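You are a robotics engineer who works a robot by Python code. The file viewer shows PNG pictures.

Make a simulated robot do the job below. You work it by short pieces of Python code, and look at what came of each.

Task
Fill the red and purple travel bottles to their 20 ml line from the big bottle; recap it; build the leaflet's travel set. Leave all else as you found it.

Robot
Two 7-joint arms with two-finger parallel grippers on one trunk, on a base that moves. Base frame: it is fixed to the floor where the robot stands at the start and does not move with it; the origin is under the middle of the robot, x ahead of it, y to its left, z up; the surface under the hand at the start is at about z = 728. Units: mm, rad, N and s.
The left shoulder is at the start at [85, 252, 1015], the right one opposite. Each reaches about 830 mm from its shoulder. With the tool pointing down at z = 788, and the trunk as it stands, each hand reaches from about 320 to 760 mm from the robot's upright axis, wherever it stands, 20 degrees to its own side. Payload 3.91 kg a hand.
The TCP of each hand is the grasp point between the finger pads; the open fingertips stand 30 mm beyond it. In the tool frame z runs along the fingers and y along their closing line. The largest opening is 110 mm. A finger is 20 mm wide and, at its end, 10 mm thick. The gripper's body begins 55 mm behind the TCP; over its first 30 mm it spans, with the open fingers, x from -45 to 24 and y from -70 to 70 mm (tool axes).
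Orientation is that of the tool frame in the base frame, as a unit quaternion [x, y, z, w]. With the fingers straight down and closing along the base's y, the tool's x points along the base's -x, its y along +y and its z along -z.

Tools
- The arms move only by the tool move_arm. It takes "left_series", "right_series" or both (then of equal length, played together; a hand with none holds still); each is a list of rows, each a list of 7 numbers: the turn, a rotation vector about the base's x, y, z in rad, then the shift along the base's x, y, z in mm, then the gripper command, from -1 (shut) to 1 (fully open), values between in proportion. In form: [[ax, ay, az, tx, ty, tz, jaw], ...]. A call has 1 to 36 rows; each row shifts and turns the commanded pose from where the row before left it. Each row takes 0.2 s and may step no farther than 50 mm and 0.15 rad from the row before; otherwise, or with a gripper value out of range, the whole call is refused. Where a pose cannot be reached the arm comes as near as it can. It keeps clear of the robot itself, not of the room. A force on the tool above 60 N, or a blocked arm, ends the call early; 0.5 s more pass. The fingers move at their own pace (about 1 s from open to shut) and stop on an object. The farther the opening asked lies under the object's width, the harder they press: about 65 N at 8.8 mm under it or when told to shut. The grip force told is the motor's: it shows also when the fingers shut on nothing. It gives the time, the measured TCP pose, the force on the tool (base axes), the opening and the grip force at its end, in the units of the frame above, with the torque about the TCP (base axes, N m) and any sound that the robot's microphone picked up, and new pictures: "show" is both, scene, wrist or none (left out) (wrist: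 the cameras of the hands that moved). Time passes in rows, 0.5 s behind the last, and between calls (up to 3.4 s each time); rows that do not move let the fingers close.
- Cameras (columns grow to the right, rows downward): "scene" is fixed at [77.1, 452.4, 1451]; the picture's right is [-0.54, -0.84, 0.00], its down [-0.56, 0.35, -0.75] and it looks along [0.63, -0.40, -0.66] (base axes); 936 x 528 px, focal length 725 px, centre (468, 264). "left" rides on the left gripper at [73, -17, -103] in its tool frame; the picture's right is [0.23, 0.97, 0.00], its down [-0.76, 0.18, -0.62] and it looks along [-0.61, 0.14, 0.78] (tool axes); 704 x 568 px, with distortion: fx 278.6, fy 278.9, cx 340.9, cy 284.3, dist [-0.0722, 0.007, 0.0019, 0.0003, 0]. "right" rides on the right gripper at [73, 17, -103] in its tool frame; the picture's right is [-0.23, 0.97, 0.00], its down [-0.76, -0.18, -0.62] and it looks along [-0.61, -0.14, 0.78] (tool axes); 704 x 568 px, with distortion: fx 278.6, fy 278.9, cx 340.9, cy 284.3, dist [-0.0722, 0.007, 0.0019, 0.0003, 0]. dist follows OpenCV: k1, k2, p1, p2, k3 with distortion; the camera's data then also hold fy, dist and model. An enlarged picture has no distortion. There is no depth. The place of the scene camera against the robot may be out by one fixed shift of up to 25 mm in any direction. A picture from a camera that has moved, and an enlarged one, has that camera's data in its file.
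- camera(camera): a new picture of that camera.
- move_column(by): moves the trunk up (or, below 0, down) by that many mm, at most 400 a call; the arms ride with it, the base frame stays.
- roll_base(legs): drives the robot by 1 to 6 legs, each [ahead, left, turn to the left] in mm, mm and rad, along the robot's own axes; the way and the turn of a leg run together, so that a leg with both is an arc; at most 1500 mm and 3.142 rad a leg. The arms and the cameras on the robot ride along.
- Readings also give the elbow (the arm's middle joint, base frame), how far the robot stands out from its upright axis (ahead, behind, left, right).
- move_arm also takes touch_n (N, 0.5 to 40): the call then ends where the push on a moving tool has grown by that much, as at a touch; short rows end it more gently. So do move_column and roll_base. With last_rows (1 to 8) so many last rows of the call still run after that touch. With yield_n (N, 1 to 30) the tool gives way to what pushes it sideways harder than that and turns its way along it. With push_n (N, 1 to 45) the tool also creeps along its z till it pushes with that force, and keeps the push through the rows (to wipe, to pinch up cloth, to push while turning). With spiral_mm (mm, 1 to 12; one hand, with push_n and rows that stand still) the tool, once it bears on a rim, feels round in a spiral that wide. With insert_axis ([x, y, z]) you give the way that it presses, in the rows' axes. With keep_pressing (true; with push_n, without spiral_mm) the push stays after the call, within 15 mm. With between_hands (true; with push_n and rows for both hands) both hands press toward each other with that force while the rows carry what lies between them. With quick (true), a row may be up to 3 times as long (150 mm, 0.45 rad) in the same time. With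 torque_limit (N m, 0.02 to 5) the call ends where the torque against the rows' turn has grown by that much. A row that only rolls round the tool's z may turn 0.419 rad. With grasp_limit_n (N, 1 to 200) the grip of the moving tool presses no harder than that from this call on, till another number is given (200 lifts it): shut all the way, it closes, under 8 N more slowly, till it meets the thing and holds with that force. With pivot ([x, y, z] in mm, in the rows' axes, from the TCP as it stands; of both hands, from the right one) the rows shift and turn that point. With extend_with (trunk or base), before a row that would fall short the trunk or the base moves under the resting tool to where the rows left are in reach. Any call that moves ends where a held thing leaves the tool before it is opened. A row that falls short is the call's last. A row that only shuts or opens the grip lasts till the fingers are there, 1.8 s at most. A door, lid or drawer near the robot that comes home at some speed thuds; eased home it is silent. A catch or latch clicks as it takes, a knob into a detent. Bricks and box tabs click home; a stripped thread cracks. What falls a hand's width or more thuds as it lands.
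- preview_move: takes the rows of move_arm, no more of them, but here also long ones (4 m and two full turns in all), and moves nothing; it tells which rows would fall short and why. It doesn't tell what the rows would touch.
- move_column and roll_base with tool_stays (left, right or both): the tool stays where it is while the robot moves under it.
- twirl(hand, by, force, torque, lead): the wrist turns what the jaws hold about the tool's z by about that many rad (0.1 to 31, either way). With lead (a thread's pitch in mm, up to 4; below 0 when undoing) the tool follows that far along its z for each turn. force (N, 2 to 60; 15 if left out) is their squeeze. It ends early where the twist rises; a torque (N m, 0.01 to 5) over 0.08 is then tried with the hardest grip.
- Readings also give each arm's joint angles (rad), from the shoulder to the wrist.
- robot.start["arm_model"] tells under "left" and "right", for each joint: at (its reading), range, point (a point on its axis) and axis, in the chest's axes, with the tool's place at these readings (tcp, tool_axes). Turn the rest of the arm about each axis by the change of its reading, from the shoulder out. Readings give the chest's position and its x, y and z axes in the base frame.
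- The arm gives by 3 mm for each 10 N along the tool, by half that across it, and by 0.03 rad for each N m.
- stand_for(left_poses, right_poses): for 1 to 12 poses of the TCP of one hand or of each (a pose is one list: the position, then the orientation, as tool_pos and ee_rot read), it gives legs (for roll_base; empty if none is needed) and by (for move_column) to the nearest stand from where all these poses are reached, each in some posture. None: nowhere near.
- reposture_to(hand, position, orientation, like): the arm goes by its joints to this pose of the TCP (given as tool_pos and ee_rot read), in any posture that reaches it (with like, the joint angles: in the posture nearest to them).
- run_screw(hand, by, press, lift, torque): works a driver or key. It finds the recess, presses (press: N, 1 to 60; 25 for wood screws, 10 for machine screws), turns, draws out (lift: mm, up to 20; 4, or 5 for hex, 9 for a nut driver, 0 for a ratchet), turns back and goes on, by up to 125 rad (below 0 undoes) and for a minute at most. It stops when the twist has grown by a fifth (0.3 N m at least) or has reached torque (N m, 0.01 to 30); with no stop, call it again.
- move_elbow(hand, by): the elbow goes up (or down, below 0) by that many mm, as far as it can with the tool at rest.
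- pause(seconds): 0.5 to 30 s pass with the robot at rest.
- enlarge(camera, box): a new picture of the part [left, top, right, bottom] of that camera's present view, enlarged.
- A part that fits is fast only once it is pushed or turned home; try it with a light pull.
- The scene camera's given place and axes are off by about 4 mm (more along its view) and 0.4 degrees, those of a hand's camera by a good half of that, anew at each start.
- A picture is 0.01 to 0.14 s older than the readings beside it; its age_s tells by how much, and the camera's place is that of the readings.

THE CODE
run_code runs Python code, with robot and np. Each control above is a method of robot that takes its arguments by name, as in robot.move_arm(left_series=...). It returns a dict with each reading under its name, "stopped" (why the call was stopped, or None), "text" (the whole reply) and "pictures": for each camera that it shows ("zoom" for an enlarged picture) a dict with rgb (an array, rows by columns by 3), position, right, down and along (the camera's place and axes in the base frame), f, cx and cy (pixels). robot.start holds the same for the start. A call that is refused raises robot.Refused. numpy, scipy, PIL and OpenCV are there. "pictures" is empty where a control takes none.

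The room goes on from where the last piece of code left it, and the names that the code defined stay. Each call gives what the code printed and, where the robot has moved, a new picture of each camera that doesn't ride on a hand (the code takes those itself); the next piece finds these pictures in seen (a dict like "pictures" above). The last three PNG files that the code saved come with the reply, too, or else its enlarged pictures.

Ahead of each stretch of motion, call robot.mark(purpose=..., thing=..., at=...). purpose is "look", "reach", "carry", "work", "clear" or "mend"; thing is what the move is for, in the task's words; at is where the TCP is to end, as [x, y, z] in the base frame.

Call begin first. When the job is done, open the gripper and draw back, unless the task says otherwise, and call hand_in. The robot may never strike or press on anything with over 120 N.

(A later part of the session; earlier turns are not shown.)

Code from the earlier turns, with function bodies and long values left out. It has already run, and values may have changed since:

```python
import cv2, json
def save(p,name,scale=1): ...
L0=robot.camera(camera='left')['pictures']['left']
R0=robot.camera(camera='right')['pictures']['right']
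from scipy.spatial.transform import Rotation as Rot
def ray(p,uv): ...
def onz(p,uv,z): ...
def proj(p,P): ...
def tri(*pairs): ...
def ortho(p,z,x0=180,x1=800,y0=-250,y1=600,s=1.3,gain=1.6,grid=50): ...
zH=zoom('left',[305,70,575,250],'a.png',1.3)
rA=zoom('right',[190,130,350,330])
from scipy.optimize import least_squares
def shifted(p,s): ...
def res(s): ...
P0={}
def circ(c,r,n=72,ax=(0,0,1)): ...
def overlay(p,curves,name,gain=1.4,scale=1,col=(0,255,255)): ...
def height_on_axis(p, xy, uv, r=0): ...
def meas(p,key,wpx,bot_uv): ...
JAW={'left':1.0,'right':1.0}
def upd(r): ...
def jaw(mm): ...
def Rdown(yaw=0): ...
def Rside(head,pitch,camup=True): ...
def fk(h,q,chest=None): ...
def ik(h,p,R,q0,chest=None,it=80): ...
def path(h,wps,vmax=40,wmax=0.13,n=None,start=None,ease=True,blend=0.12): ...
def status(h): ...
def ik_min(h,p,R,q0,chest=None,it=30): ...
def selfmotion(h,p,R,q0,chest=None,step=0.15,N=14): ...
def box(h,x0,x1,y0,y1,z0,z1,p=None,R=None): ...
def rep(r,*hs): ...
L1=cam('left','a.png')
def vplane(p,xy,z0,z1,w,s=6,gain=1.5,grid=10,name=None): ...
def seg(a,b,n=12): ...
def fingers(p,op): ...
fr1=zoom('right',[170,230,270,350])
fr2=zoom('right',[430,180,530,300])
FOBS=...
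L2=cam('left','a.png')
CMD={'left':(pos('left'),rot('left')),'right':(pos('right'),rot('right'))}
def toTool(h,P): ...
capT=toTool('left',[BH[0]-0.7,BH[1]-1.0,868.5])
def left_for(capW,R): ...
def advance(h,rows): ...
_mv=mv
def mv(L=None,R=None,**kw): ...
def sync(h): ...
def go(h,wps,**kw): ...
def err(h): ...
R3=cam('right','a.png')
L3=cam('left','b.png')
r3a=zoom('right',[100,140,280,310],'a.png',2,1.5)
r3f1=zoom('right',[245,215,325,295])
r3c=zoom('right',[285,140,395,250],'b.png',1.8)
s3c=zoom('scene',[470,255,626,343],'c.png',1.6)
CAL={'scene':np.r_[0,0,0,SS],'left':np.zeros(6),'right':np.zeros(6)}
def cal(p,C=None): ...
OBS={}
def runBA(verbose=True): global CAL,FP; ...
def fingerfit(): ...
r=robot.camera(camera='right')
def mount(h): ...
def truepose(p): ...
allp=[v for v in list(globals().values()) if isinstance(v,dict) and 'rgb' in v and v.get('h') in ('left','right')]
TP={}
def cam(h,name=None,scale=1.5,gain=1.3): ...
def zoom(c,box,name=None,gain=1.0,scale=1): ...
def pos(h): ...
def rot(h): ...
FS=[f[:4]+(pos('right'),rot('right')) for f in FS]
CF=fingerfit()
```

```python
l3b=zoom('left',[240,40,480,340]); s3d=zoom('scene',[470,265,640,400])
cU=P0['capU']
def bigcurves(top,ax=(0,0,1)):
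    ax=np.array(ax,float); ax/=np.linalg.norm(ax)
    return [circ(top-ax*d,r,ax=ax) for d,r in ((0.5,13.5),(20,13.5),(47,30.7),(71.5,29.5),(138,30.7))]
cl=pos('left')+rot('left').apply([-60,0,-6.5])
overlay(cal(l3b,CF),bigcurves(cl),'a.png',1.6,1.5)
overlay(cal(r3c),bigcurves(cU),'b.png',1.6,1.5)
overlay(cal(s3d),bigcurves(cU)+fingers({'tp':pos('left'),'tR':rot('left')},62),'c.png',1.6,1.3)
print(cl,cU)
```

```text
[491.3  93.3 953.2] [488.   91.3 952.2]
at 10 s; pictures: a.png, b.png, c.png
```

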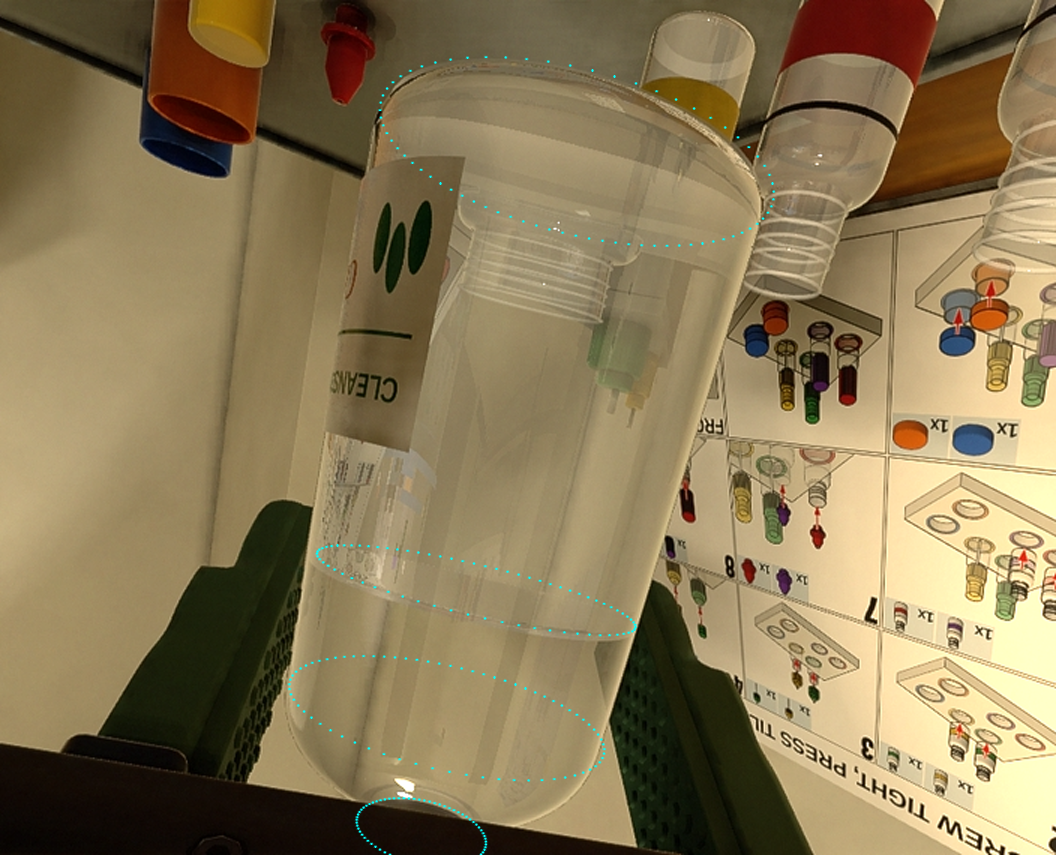

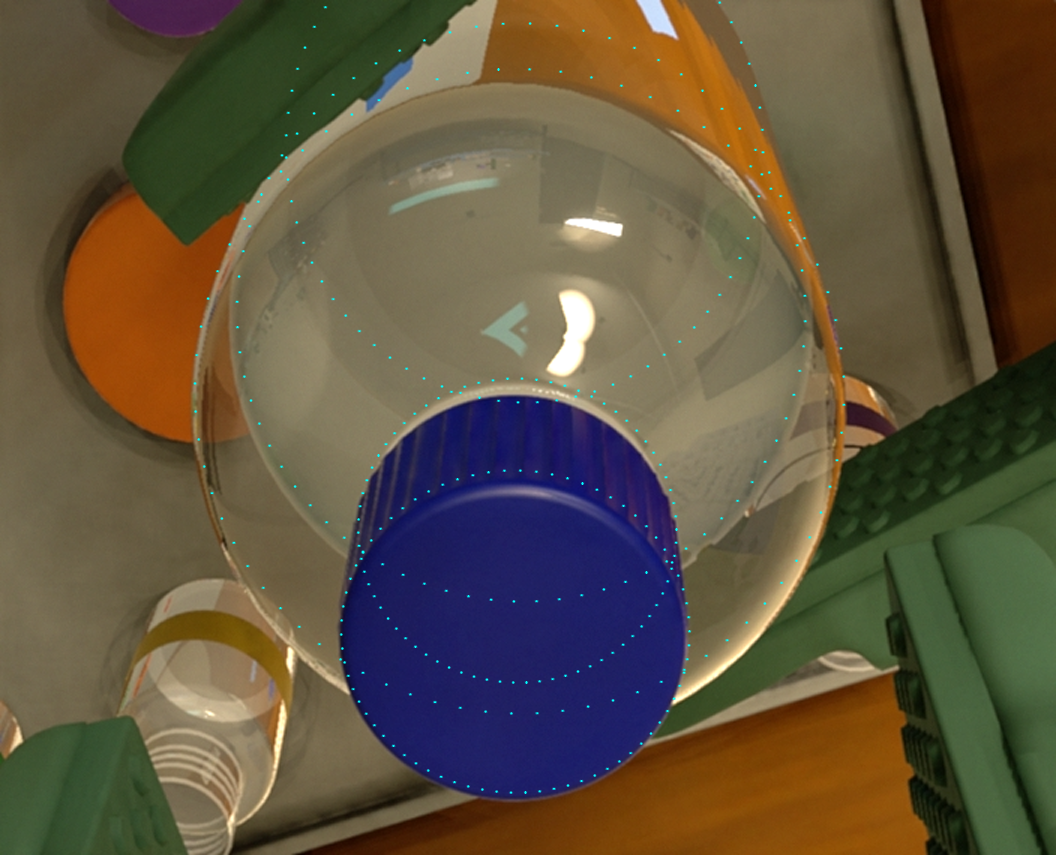

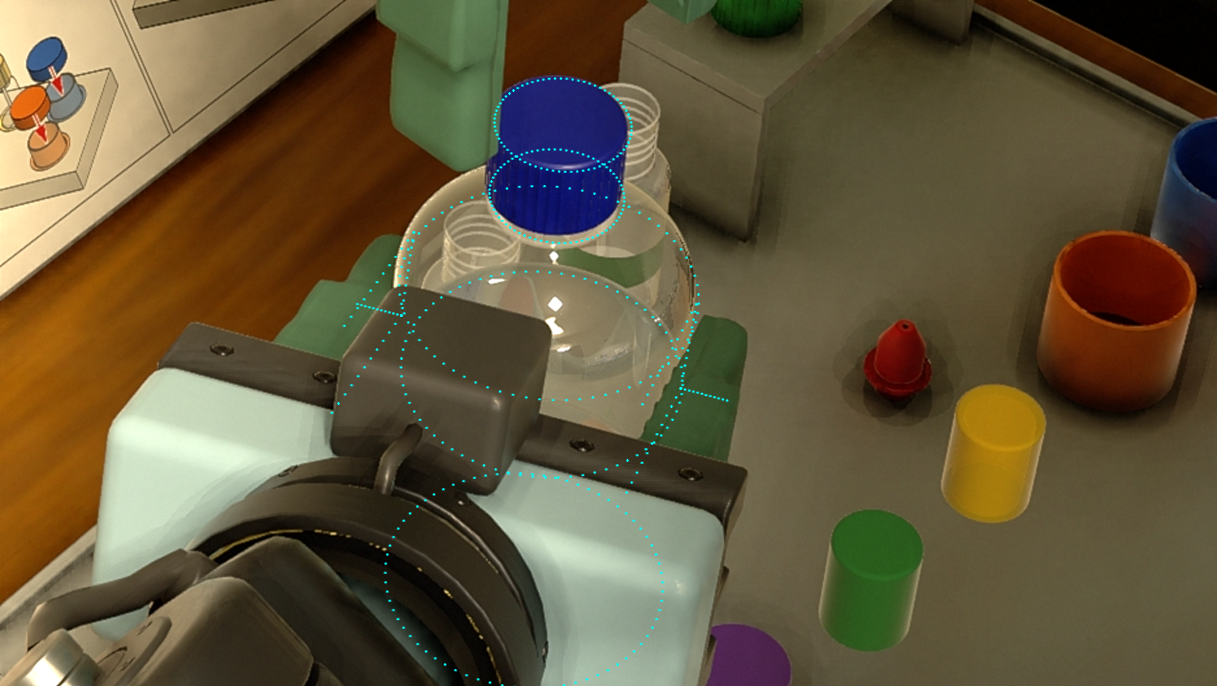

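```python
def look():
    return cam('left'),cam('right')
def mv(L=None,R=None,**kw):
    r=_mv(L=L,R=R,**kw); look(); return r
def go(h,wps,**kw): return path(h,wps,**kw)
tgt=pos('right')+rot('right').apply([1.8,-0.9,30.4])
robot.mark(purpose='reach',thing='cap of the big bottle',at=list(map(float,tgt)))
r=mv(R=go('right',[(tgt,None,40)],vmax=14)); rep(r,'right'); print(tgt-pos('right'))
r4=zoom('right',[270,190,420,320],'a.png',1.8); s4=zoom('scene',[470,255,626,343],'b.png',1.6)
```

```text
t 11.1 stopped: None
right p=[488.9  90.7 965.3] F=[0. 0. 0.] T=[0.03, 0.01, -0.01] open=40.3 grip=0.1 q=[2.42, -0.07, -1.44, 1.28, 1.77, -1.75, 1.21] elbow [ 405.  -198.5 1100.3]
  > right joints allow a turn about the tool's z of: [2.094, -4.189]
[-0.7  0.7  0.4]
at 11 s; pictures: scene, a.png, b.png
```

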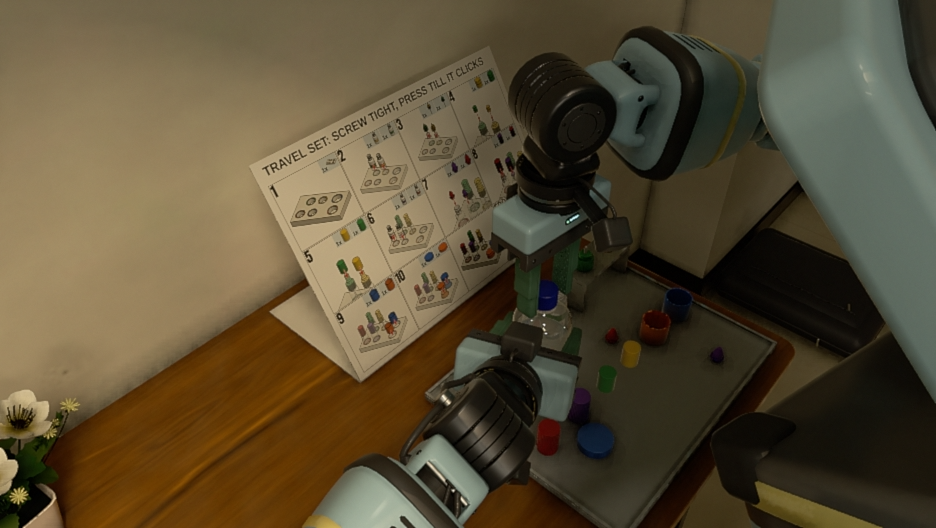

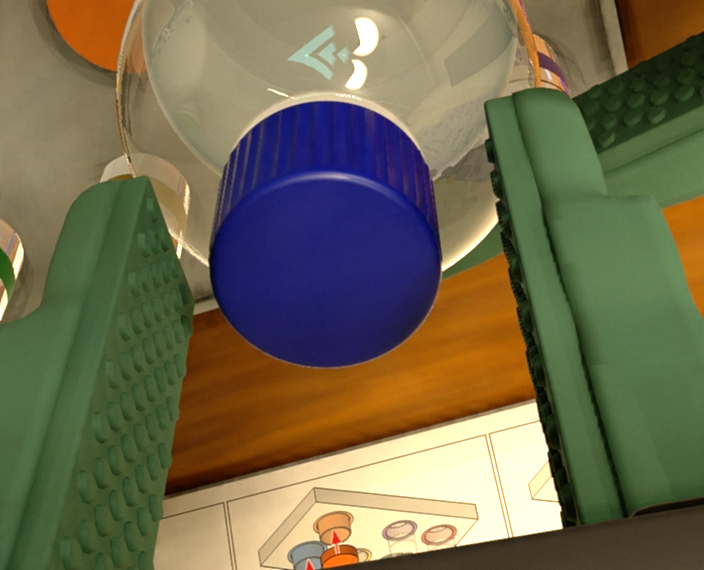

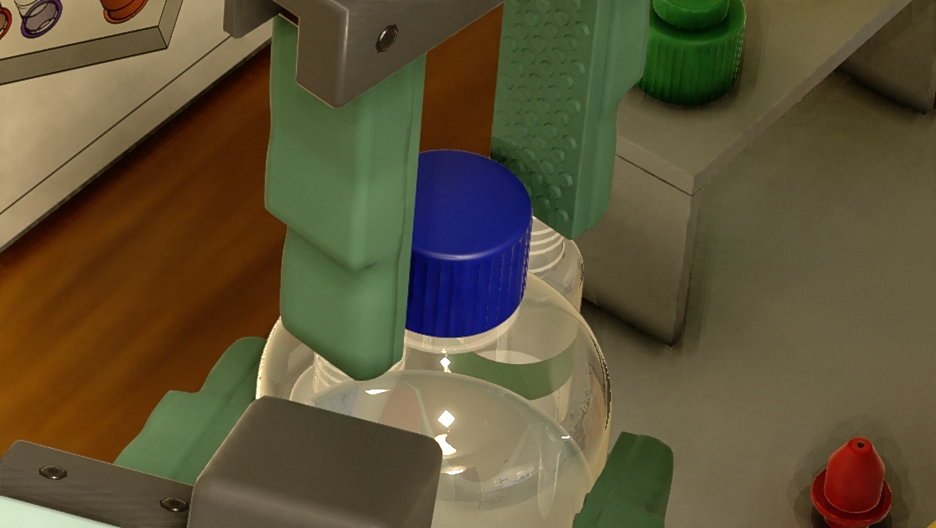

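```python
from scipy.spatial import ConvexHull
HUE={'red':(-8,7),'orange':(6,17),'yellow':(17,32),'green':(48,78),'blue':(98,126),'purple':(128,165),'navy':(108,135)}
def cmask(p,col,smin=120,vmin=12):
    hsv=cv2.cvtColor(cv2.GaussianBlur(np.asarray(p['rgb']),(0,0),0.8),cv2.COLOR_RGB2HSV).astype(int); lo,hi=HUE[col]; h=hsv[...,0]
    if lo<0: h=np.where(h>90,h-180,h)
    m=((h>=lo)&(h<=hi)&(hsv[...,1]>=smin)&(hsv[...,2]>=vmin)).astype(np.uint8)
    return cv2.morphologyEx(cv2.morphologyEx(m,cv2.MORPH_CLOSE,np.ones((3,3))),cv2.MORPH_OPEN,np.ones((3,3)))
def sil(p,top,prof,ax=(0,0,1)):
    ax=np.array(ax,float)/np.linalg.norm(ax)
    return proj(p,np.vstack([circ(np.array(top)-ax*d,r,64,ax) for d,r in prof]))
def hulldist(uv,Q):
    eq=ConvexHull(uv).equations; return (Q@eq[:,:2].T+eq[:,2]).max(1)
def contour(p,col,seed_uv,**kw):
    m=cmask(p,col,**kw); cs,_=cv2.findContours(m,cv2.RETR_EXTERNAL,cv2.CHAIN_APPROX_NONE)
    c=max(cs,key=lambda c: cv2.pointPolygonTest(c,tuple(map(float,seed_uv)),True)+1e-4*cv2.contourArea(c))[:,0].astype(float)
    H,W=m.shape; c=c[(c[:,0]>1)&(c[:,1]>1)&(c[:,0]<W-2)&(c[:,1]<H-2)]
    return c[::max(1,len(c)//300)]
def silfit(ps,col,top0,prof,ax=(0,0,1),sig=(20,20,0.01),sr=0.01,name=None,gain=1.6,**kw):
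    ps=ps if isinstance(ps,list) else [ps]; top0=np.array(top0,float)
    Qs=[contour(p,col,proj(p,top0-np.array(ax)*prof[-1][0]*0.3)[0],**kw) for p in ps]
    mm=[np.dot(top0-p['position'],p['along'])/p['f'] for p in ps]
    def res(x):
        pr=[(d,r+x[3]) for d,r in prof]
        return np.concatenate([(hulldist(sil(p,top0+x[:3],pr,ax),Q)+0.5)*s for p,Q,s in zip(ps,Qs,mm)])
    x=np.zeros(4)
    for fs in (1.5,0.4,0.15):
        def f(x):
            e=res(x); return np.r_[np.sign(e)*fs*np.sqrt(np.log1p((e/fs)**2)),1.5*x[:3]/np.array(sig),1.5*x[3]/sr]
        x=least_squares(f,x,diff_step=None,x_scale=1.0).x
    e=res(x); top=top0+x[:3]
    if name:
        ims=[]
        for p,Q in zip(ps,Qs):
            im=overlay(p,[circ(top-np.array(ax)*d,r+x[3],48,ax) for d,r in prof],None,gain)
            for u,v in Q.astype(int): im[v,u]=(255,255,255)
            ims.append(im[:528])
        save(np.hstack(ims),name)
    return top,x[3],float(np.mean(np.abs(e)<0.25))
CAPB=[(0,12.5),(1,13.5),(18.5,13.5)]
for C in (CAL,dict(CAL,right=CF['right'])):
    t,dr,q=silfit([cal(r4,C)],'navy',cU,CAPB,sig=(9,9,0.01),sr=2,name='a.png',smin=100); print(toTool('right',t),dr,q,t)
    t,dr,q=silfit([cal(r3c,C)],'navy',cU,CAPB,sig=(9,9,0.01),sr=2,smin=100); print(r3c['tR'].inv().apply(t-r3c['tp']),dr,q,t)
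t,dr,q=silfit([cal(r4),cal(s3c)],'navy',cU,CAPB,sig=(9,9,9),sr=2,name='b.png',smin=100); print(toTool('right',t),dr,q,t)
```

```text
[ 0.1 -0.7 13.1] -0.20602838007402519 0.8144329896907216 [488.9  90.  952.2]
[ 1.1 -1.2 43.9] -0.05159579779292035 0.8808290155440415 [488.9  91.1 952.2]
[ 0.6 -0.6 13.1] -0.30860819087582286 0.8092783505154639 [488.5  90.  952.2]
[ 1.4 -1.1 43.9] -0.133866945664122 0.8782383419689119 [488.6  91.2 952.2]
[-1.5 -0.9 15.2] -0.0599959505976096 0.5886143931256713 [490.5  90.1 950.1]
at 11 s; pictures: a.png, b.png
```

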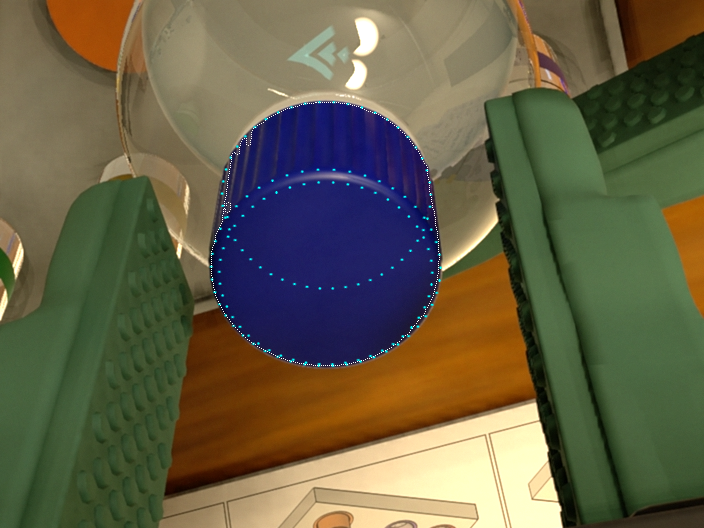

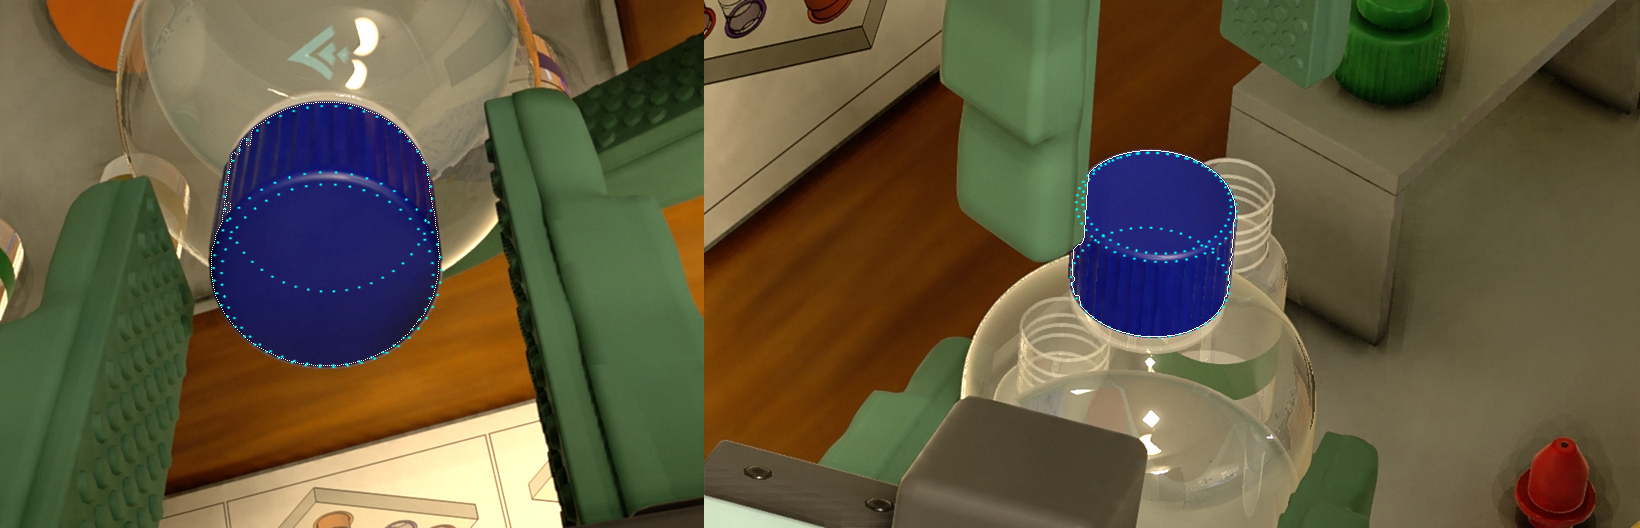

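```python
robot.mark(purpose='work',thing='cap of the big bottle',at=list(map(float,pos('right')+[0,0,6])))
CAP_REL0=rot('left').inv().apply(pos('right')-pos('left'))
r=upd(robot.twirl(hand='right',by=-19,force=30,torque=2.0,lead=-3)); look(); rep(r,'left','right'); print(pos('right'),(rot('right')*Rdown().inv()).as_rotvec(degrees=True))
r5=cam('right','a.png'); s5=zoom('scene',[470,255,626,343],'b.png',1.6)
```

```text
t 46.3 stopped: it has come off its thread and is still held
left p=[481.6 103.7 896.5] F=[-0.2  1.  -2.7] T=[0.04, 0.07, 0.02] open=60.1 grip=44.7 q=[1.68, 1.06, -1.19, 2.39, 0.75, -0.59, 0.65] elbow [256.5 529.1 925.1]
right p=[491.   91.1 977.5] F=[-0.5 -0.1  0.4] T=[0.02, 0.0, -0.01] open=26.3 grip=24.3 q=[2.33, -0.11, -1.24, 1.25, 1.6, -1.91, -2.62] elbow [ 408.2 -186.9 1065.3]
  > fingers rolled: -10.123
  > strokes: 4
  > stopped: it has come off its thread and is still held
[491.   91.1 977.5] [   0.5   -0.1 -130. ]
at 46 s; pictures: scene, a.png, b.png
```

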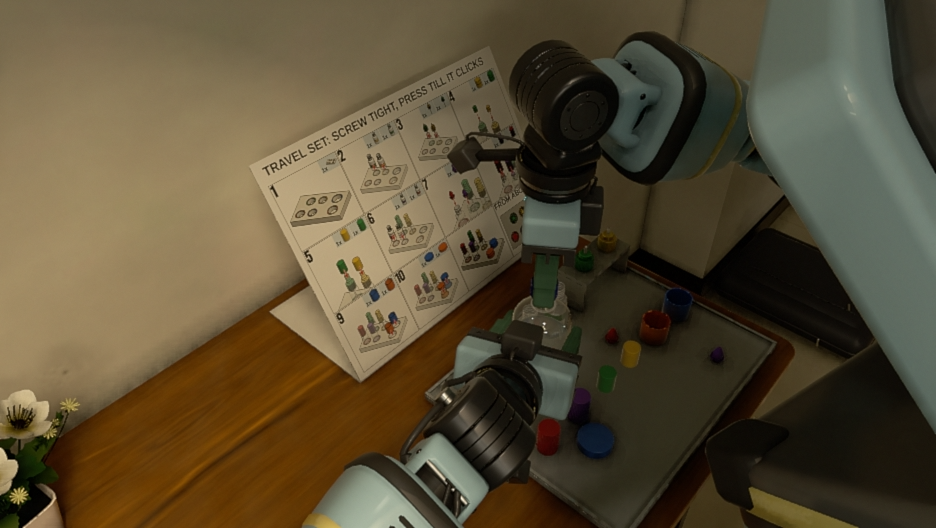

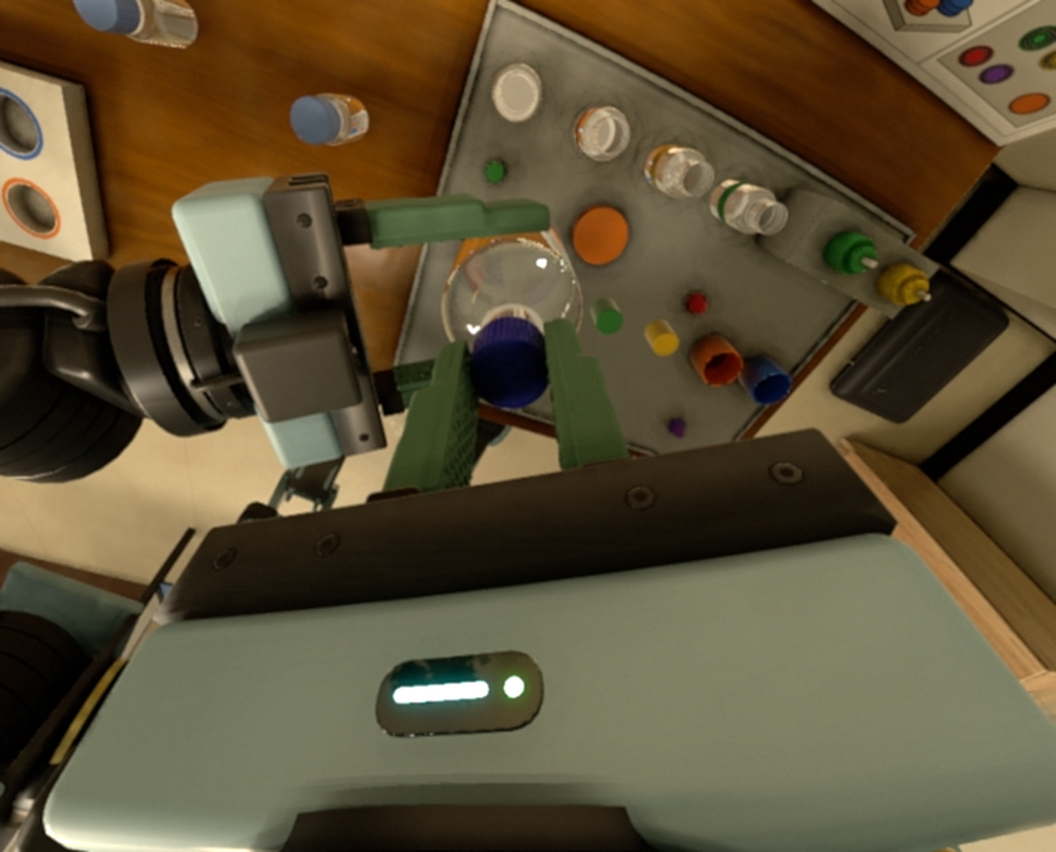

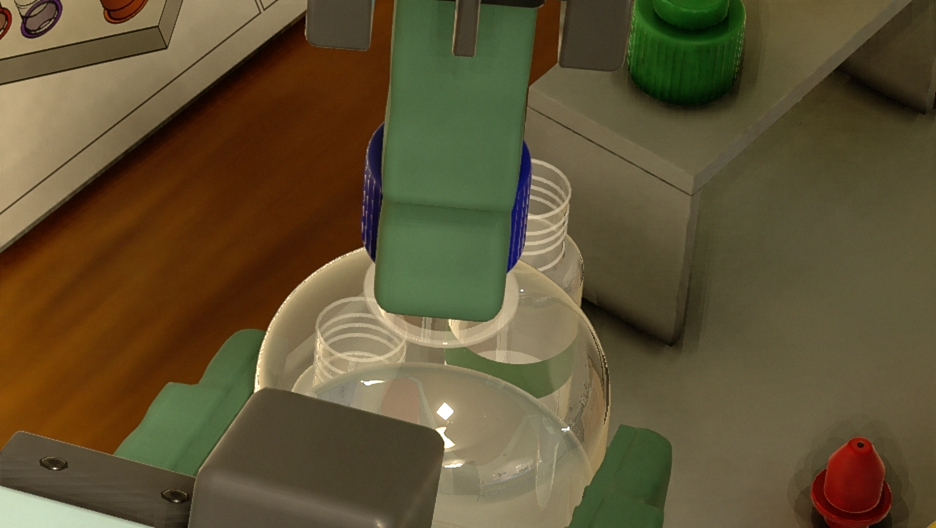

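```python
UNCAP={'L':(pos('left'),rot('left')),'R':(pos('right'),rot('right'))}
r5a=zoom('right',[305,25,455,190],'a.png',1.6,1.5)
r5b=zoom('right',[420,90,640,310],'b.png',2,1.5)
r5c=zoom('right',[0,0,260,200],'c.png',1.6,1.5)
r5d=zoom('right',[280,170,410,300])
```

```text
at 46 s; pictures: a.png, b.png, c.png
```

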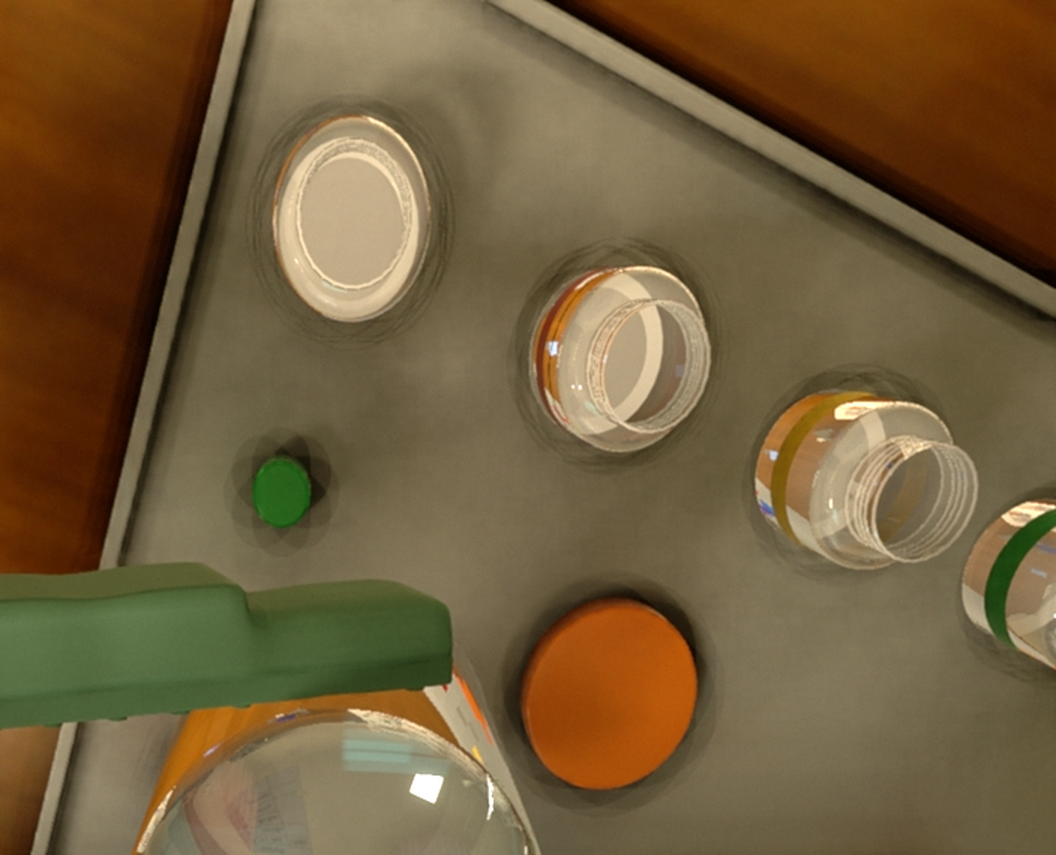

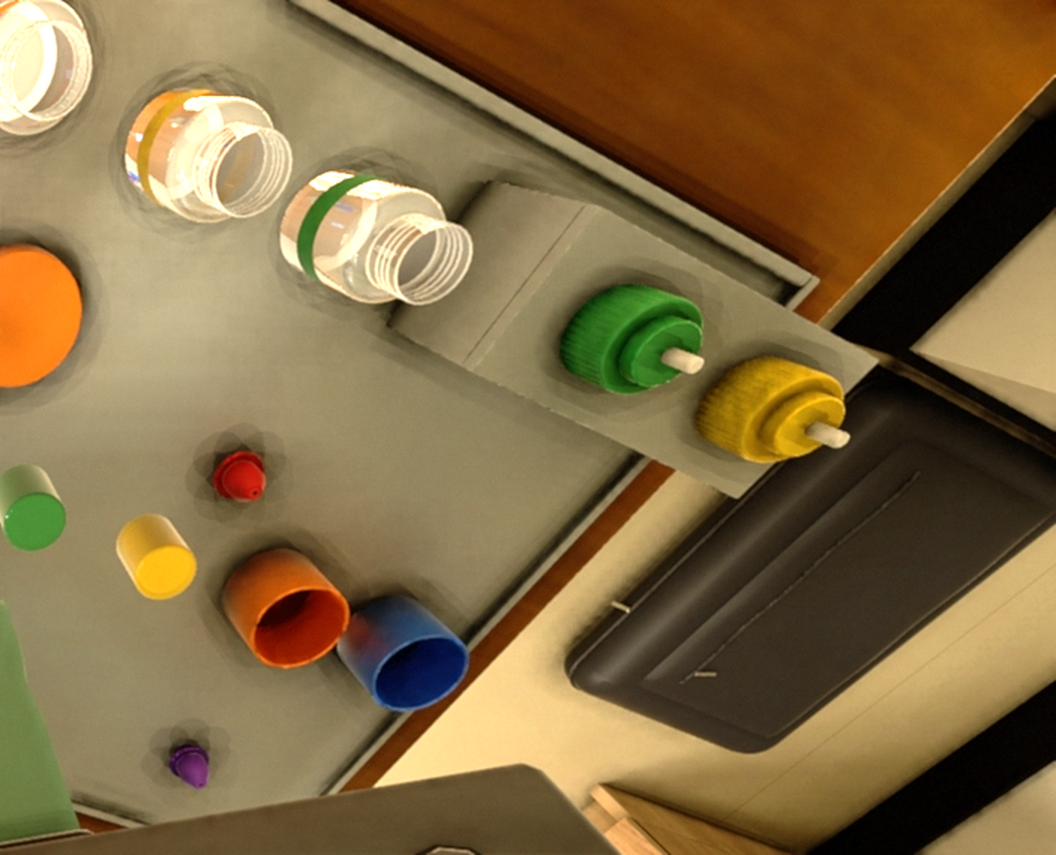

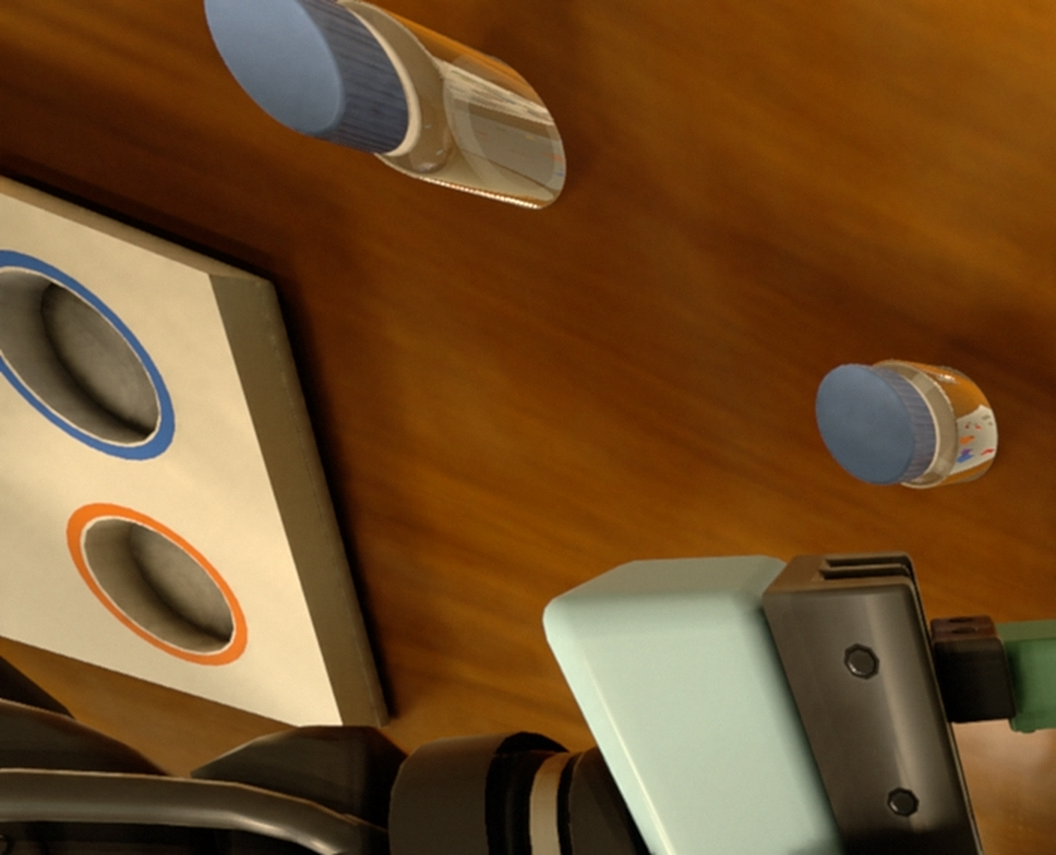

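```python
k15=lambda u,v:(u/1.5,v/1.5)
OBS['b_purple_top']+=[(r5a,k15(352,213))]; OBS['b_red_top']+=[(r5a,k15(657,366))]; OBS['b_yel_top']+=[(r5a,k15(927,502))]
OBS['b_grn_top']+=[(r5b,k15(434,262))]; OBS['btn_grn']+=[(r5a,k15(282,492))]; OBS['lid_or']+=[(r5a,k15(612,697))]
OBS['pump_g']+=[(r5b,k15(693,364))]; OBS['pump_y']+=[(r5b,k15(842,439))]; OBS['dr_red']+=[(r5b,k15(255,492))]
OBS['jar_or']+=[(r5b,k15(299,626))]; OBS['jar_bl']+=[(r5b,k15(419,671))]; OBS['st2']+=[(r5b,k15(737,497))]
OBS['oc_yel']=OBS['oc_yel'][:3]+[(r5b,k15(164,572))]; OBS['oc_grn']=OBS['oc_grn'][:4]+[(r5b,k15(34,521))]
OBS['dec1']+=[(r5c,k15(863,424))]
OBS['h_or']=[(zH,(157,256)),(r5c,k15(157,582))]
OBS.pop('st1')
def runBA(verbose=True):
    global CAL,FP
    names=list(OBS); X0=[tri(*[(cal(p),uv) for p,uv in OBS[k]])[0] for k in names]
    key=lambda p:(p['h'],)+tuple(np.round(p['position'],0))
    groups=sorted({key(p) for k in names for p,uv in OBS[k] if p['h']!='scene'}); gi={g:i for i,g in enumerate(groups)}; n=21+3*len(names)
    raw={k:[(p,)+ray(p,uv) for p,uv in OBS[k]] for k in names}
    rawF=[(h,p,*ray(p,uv),sx,sy,op) for h in FOBS for p,uv,(sx,sy),op in FOBS[h]]
    def corr(p,o,d,x,grp=True):
        j={'scene':0,'left':6,'right':12}[p['h']]; w=x[j:j+3]/1000; t=x[j+3:j+6]
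        if j:
            M=p.setdefault('M',p['tR'].as_matrix()); w=M@w; t=M@t
            if grp: g=n+6*gi[key(p)]; w=w+x[g:g+3]/1000; t=t+x[g+3:g+6]
        d=d+np.cross(w,d); return o+t,d/np.linalg.norm(d)
    def rr(o,d,X,sig0):
        v=X-o; return (v-d*(v@d))/np.hypot(sig0,np.linalg.norm(v)*0.0005)
    def res(x,detail=False):
        w,g,zt_=x[18:21]; out=[]; det=[]
        for i,k in enumerate(names):
            X=x[21+3*i:24+3*i]; es=[rr(*corr(p,o,d,x),X,0.25) for p,o,d in raw[k]]; out+=es
            if detail: det.append((k,X,[round(float(np.linalg.norm(e)),1) for e in es]))
        es=[rr(*corr(p,o,d,x,False),p['tp']+p['tR'].apply([sx*w,sy*(op/2+g),zt_]),0.12) for h,p,o,d,sx,sy,op in rawF]; out+=es
        if detail: det.append(('F',0,[round(float(np.linalg.norm(e)),1) for e in es]))
        out+=[x[0:3]/7,x[3:6]/15,x[6:9]/3,x[9:12]/1.5,x[12:15]/3,x[15:18]/1.5,np.array([(w-10)/0.5,(g-0.7)/0.7,(zt_-30)/0.5]),(x[n:].reshape(-1,6)/[2,2,2,.8,.8,.8]).ravel()]
        return det if detail else np.concatenate(out)
    x0=np.r_[CAL['scene'],CAL['left'],CAL['right'],9.6,0.9,30,np.ravel(X0),np.zeros(6*len(groups))]
    s=least_squares(res,x0,loss='soft_l1',max_nfev=12); x=s.x
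    CAL={'scene':x[0:6],'left':x[6:12],'right':x[12:18]}; FP=x[18:21]
    print(CAL,np.round(FP,2).tolist())
    for g,i in gi.items(): print(g[0],np.array(g[1:]),x[n+6*i:n+6*i+6])
    for k,X,e in res(x,True):
        if k in OBS: P0[k]=X.copy()
        if verbose: print(k,X,e)
runBA()
# pouring angle
prof_s=np.array([0,3,23,26,31,36,41,46,136]); prof_r=np.array([10,10,10.5,16,22.5,26.5,29,29.9,29.9])  # inner radius against depth from the mouth
def vol(th):
    s=np.linspace(0,136,273); R_=np.interp(s,prof_s,prof_r); h=np.clip(-10+s/np.tan(th),-R_,R_)
    return np.trapezoid(R_**2*(np.pi-np.arccos(h/R_))+h*np.sqrt(R_**2-h**2),s)/1000
print([(a,round(vol(np.radians(a)))) for a in range(70,90,2)], np.pi*29.9**2*67/1000)
```

```text
{'scene': array([  3.3,  -8.4,   3.6,  -0.6, -13.2,   0. ]), 'left': array([ 4. ,  0.6, -3.7, -0.2,  1.3,  0.4]), 'right': array([-0.4, -0.3,  0.5, -0.4,  0.2, -2. ])} [9.57, 0.92, 29.86]
left [ 247.  376. 1020.] [ 0.1 -0.1  0.1  1.  -0.4  0.2]
left [395. 192. 861.] [ 0.7  0.4  0.1 -0.2 -0.2 -0.7]
right [ 357.   51. 1128.] [-0.5  0.2  0.5 -0.2 -0.4  0.3]
right [ 415.   97. 1099.] [-0.6 -1.3 -0.   0.5 -0.2  0.3]
right [ 550.  136. 1081.] [-0.1  0.5 -0.1 -1.   1.  -0. ]
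b_purple_top [559.4 138.8 802.4] [0.4, 1.7, 1.1]
b_red_top [575.3  83.2 802.9] [0.3, 0.9, 1.2]
b_yel_top [591.1  27.6 803.8] [0.9, 1.2, 1.7, 1.0]
b_grn_top [606.9 -27.8 804.4] [1.2, 1.0, 1.3, 0.7]
lid_or [527.   32.7 745.9] [0.9, 1.1, 2.6, 0.8]
cap_pu [467.1  43.  772.4] [0.7, 0.3, 0.1]
cap_red [451.2 100.6 771.3] [1.0, 1.0, 1.4]
oc_grn [483.2 -14.6 762.7] [0.5, 0.8, 0.7, 0.5, 0.2]
oc_yel [498.  -66.9 763.7] [1.0, 1.6, 1.2, 0.7]
btn_grn [513.6 123.  746.9] [1.2, 1.8, 0.4, 0.3]
dr_red [537.4 -70.1 760.8] [0.7, 2.0, 0.9, 0.7, 0.5, 0.8]
dr_pu [ 439.2 -162.   760.8] [1.0, 1.2, 0.4]
jar_or [ 514.2 -123.   768.2] [0.7, 0.8, 1.7, 0.5, 0.9]
pump_y [ 645.8 -145.8  824.6] [0.3, 0.3, 0.5, 0.4, 0.7, 0.5]
big_cap [597.2 312.8 867.8] [0.8, 0.6]
dec1 [479.4 226.9 798.2] [0.2, 0.4, 0.5]
pump_g [630.3 -92.3 824.9] [0.7, 0.5, 1.1, 1.5]
st2 [ 631.1 -178.1  789.9] [0.2, 1.5, 0.2, 0.9]
jar_bl [ 529.7 -178.   768.6] [0.7, 1.5, 0.4, 2.2]
capU [488.9  91.1 951.8] [0.2, 0.3]
h_or [290.5 411.2 750.4] [0.1, 0.1]
F 0 [0.7, 0.2, 1.3, 2.5, 1.0, 2.4, 2.8, 0.8, 0.8, 1.3, 1.3]
[(70, 252), (72, 241), (74, 228), (76, 212), (78, 194), (80, 176), (82, 158), (84, 139), (86, 120), (88, 102)] 188.1772216317993
at 46 s; pictures: none, as the robot has not moved
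```

```python
aT=np.array([-np.cos(np.radians(20)),0,-np.sin(np.radians(20))]); dT=np.array([aT[2],0,-aT[0]])
MOUTH=np.array([-60,0,-6.5])-1.5*aT; LIP=MOUTH+11*dT
def pourpose(lip,psi,th):
    R=Rside(psi,20+th,False); return np.array(lip,float)-R.apply(LIP),R
def boxpts(x0,x1,y0,y1,z0,z1,st=5):
    g=[np.linspace(a,b,max(2,int((b-a)/st)+1)) for a,b in ((x0,x1),(y0,y1),(z0,z1))]
    P=np.stack(np.meshgrid(*g,indexing='ij'),-1).reshape(-1,3)
    on=(np.isclose(P[:,0],x0)|np.isclose(P[:,0],x1)|np.isclose(P[:,1],y0)|np.isclose(P[:,1],y1)|np.isclose(P[:,2],z0)|np.isclose(P[:,2],z1)); return P[on]
def handpts(h,op):
    s=-1 if h=='left' else 1; o=op/2
    P=[boxpts(-10,10,o,o+11,5,30,4),boxpts(-10,10,-o-11,-o,5,30,4),boxpts(-10,10,o,o+16,-55,5),boxpts(-10,10,-o-16,-o,-55,5),
       boxpts(-24,24,-62,62,-105,-55,8),boxpts(-45,-24,-22,22,-100,-60,8),boxpts(57,92,s*17-17,s*17+17,-122,-88,8)]
    P+=[circ([0,0,z],45,24) for z in range(-230,-100,15)]
    return np.vstack(P)
BIGP=np.vstack([circ(MOUTH-aT*s,np.interp(s,prof_s,prof_r)+(2 if s<20 else 0.9),48,aT) for s in np.linspace(0,138,47)])
OB={'purple':(P0['b_purple_top'],9.8),'purple_body':(P0['b_purple_top']-[0,0,18],14.3),'red':(P0['b_red_top'],9.8),'red_body':(P0['b_red_top']-[0,0,18],14.3),
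    'yel':(P0['b_yel_top'],14),'grn':(P0['b_grn_top'],14),'cap_red':(P0['cap_red'],13),'cap_pu':(P0['cap_pu'],13),'dec1':(P0['dec1'],14.5),'dec2':(np.array([465.4,347.9,798]),14.5),
    'btn':(P0['btn_grn'],6.5),'oc_g':(P0['oc_grn'],11),'oc_y':(P0['oc_yel'],11),'jar_or':(P0['jar_or'],19),'jar_bl':(P0['jar_bl'],19),'tray':(np.array([480,0,741.]),2000)}
def clear(W,ob=None):
    out={}
    for k,(c,r) in (ob or OB).items():
        dr=np.linalg.norm(W[:,:2]-c[:2],axis=1)-r; dz=W[:,2]-c[2]
        out[k]=float(np.where((dr>0)&(dz>0),np.hypot(dr,dz),np.maximum(dr,dz)).min())
    return out
def worst(ds,n=4):
    m={k:min(d[k] for d in ds) for k in ds[0]}; return [(k,round(v,1)) for k,v in sorted(m.items(),key=lambda x:x[1])[:n]]
LP=np.vstack([BIGP,handpts('left',61)])
def pc(lip,psi,th): p,R=pourpose(lip,psi,th); return clear(R.apply(LP)+p)
pu,rd=P0['b_purple_top'],P0['b_red_top']
for psi in (-5,-12,-18): print('purple',psi,worst([pc(pu+[-2,0,6],psi,th) for th in (75,78,82)]))
for psi in (-20,-23,-26,-29): print('red',psi,worst([pc(rd+[-2,1,6],psi,th) for th in (78,80,84)]))
def rows_from(poses,j):
    return [list(map(float,np.r_[(b[1]*a[1].inv()).as_rotvec(),b[0]-a[0],j])) for a,b in zip(poses[:-1],poses[1:])]
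def sm(t): return t*t*(3-2*t)
zl=rot('left').as_matrix()[:,2]; psi0=np.degrees(np.arctan2(zl[1],zl[0])); lip0=pos('left')+rot('left').apply(LIP); print(psi0,lip0)
lip1=pu+[-5,1,26]; N=22; poses=[(pos('left'),rot('left'))]
for t in np.linspace(0,1,N+1)[1:]:
    s=sm(t); th=68*s; lip=lip0+(lip1-lip0)*s
    lip[2]=lip0[2]+(lip1[2]-lip0[2])*(1-np.cos(np.radians(th)))/(1-np.cos(np.radians(68)))
    poses.append(pourpose(lip,psi0+(-12-psi0)*s,th))
print(worst([clear(R.apply(LP)+p) for p,R in poses]))
rl=[[0]*6+[-1.0]]*4+rows_from(poses,-1.0)
JAW['right']=-1.0
VIEW=np.array([470,-82,824.])
rr=go('right',[(pos('right')+[0,0,22],None),([478,-40,975],Rdown(190)),(VIEW,Rdown(155))],vmax=30)
print(len(rl),len(rr)); rr=rr+[[0]*6+[-1.0]]*(len(rl)-len(rr))
print(robot.preview_move(left_series=rl,right_series=rr)['text'])
def trace(h,rows):
    p,R=pos(h),rot(h); out=[(p,R)]
    for r in rows: p=p+np.array(r[3:6]); R=Rot.from_rotvec(r[:3])*R; out.append((p,R))
    return out
from scipy.spatial import cKDTree
RP=handpts('right',27)
print([round(float(cKDTree(b[1].apply(RP)+b[0]).query(a[1].apply(LP)+a[0])[0].min())) for a,b in zip(trace('left',rl),trace('right',rr))])
print(worst([clear(R.apply(RP)+p) for p,R in trace('right',rr)]))
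```

```text
purple -5 [('purple', 2.6), ('cap_red', 9.0), ('tray', 12.6), ('purple_body', 14.9)]
purple -12 [('purple', 2.6), ('tray', 12.6), ('purple_body', 14.8), ('dec1', 19.4)]
purple -18 [('purple', 2.6), ('tray', 12.6), ('dec1', 14.4), ('purple_body', 14.8)]
red -20 [('cap_red', -3.0), ('red', 3.2), ('purple', 10.4), ('purple_body', 11.8)]
red -23 [('cap_red', 0.2), ('red', 3.2), ('purple', 7.8), ('purple_body', 9.6)]
red -26 [('red', 3.2), ('cap_red', 4.3), ('purple', 5.2), ('purple_body', 7.9)]
red -29 [('purple', 2.7), ('red', 3.2), ('purple_body', 6.8), ('cap_red', 8.9)]
-52.968851748792616 [497.   83.3 953.6]
[('tray', 17.4), ('purple', 19.5), ('dec1', 20.1), ('purple_body', 23.7)]
26 13
every row is in reach
[0, 12, 15, 13, 23, 54, 75, 90, 97, 98, 102, 93, 94, 98, 103, 108, 112, 110, 107, 105, 104, 104, 104, 105, 106, 107, 107]
[('oc_y', 30.3), ('jar_or', 38.4), ('oc_g', 44.5), ('tray', 53.0)]
at 46 s; pictures: scene
```

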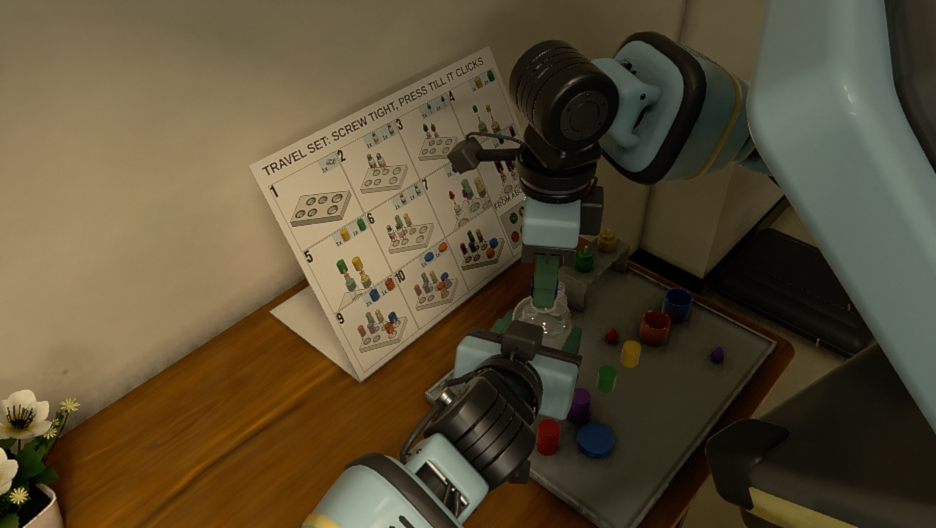

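```python
jc=jaw(23)
rr=[[0,0,0,0,0,7,jc],[0,0,0,0,0,12,jc]]+path('right',[([480,-40,985],Rdown(190)),(VIEW,Rdown(155))],vmax=28,start=(pos('right')+[0,0,19],rot('right'),jc))
robot.mark(purpose='carry',thing='big bottle to the purple travel bottle',at=list(map(float,poses[-1][0])))
r=mv(L=rl,R=rr); rep(r,'left','right'); print(poses[-1][0]-pos('left'),(poses[-1][1]*rot('left').inv()).as_rotvec()*1000)
R6=cam('right','a.png'); L6=cam('left','b.png')
```

```text
t 51.7 stopped: None
left p=[494.2 153.6 830.3] F=[-0.8  0.2 -1.8] T=[-0.02, -0.07, 0.01] open=60.1 grip=44.3 q=[2.0, 0.66, -1.33, 1.94, 1.44, -1.72, 1.04] elbow [359.2 433.4 969.4]
right p=[469.7 -83.9 824.3] F=[ 0.1 -0.5 -0.7] T=[0.01, 0.01, -0.01] open=26.3 grip=25.1 q=[2.27, 0.48, -1.67, 1.9, 1.63, -1.49, -1.29] elbow [ 393.1 -378.2 1039.1]
  > left joints allow a turn about the tool's z of: [4.014, -1.92]
  > right joints allow a turn about the tool's z of: [4.712, -1.571]
[-0.9 -0.8  0.3] [-0.2  3.4 -3. ]
at 52 s; pictures: scene, a.png, b.png
```

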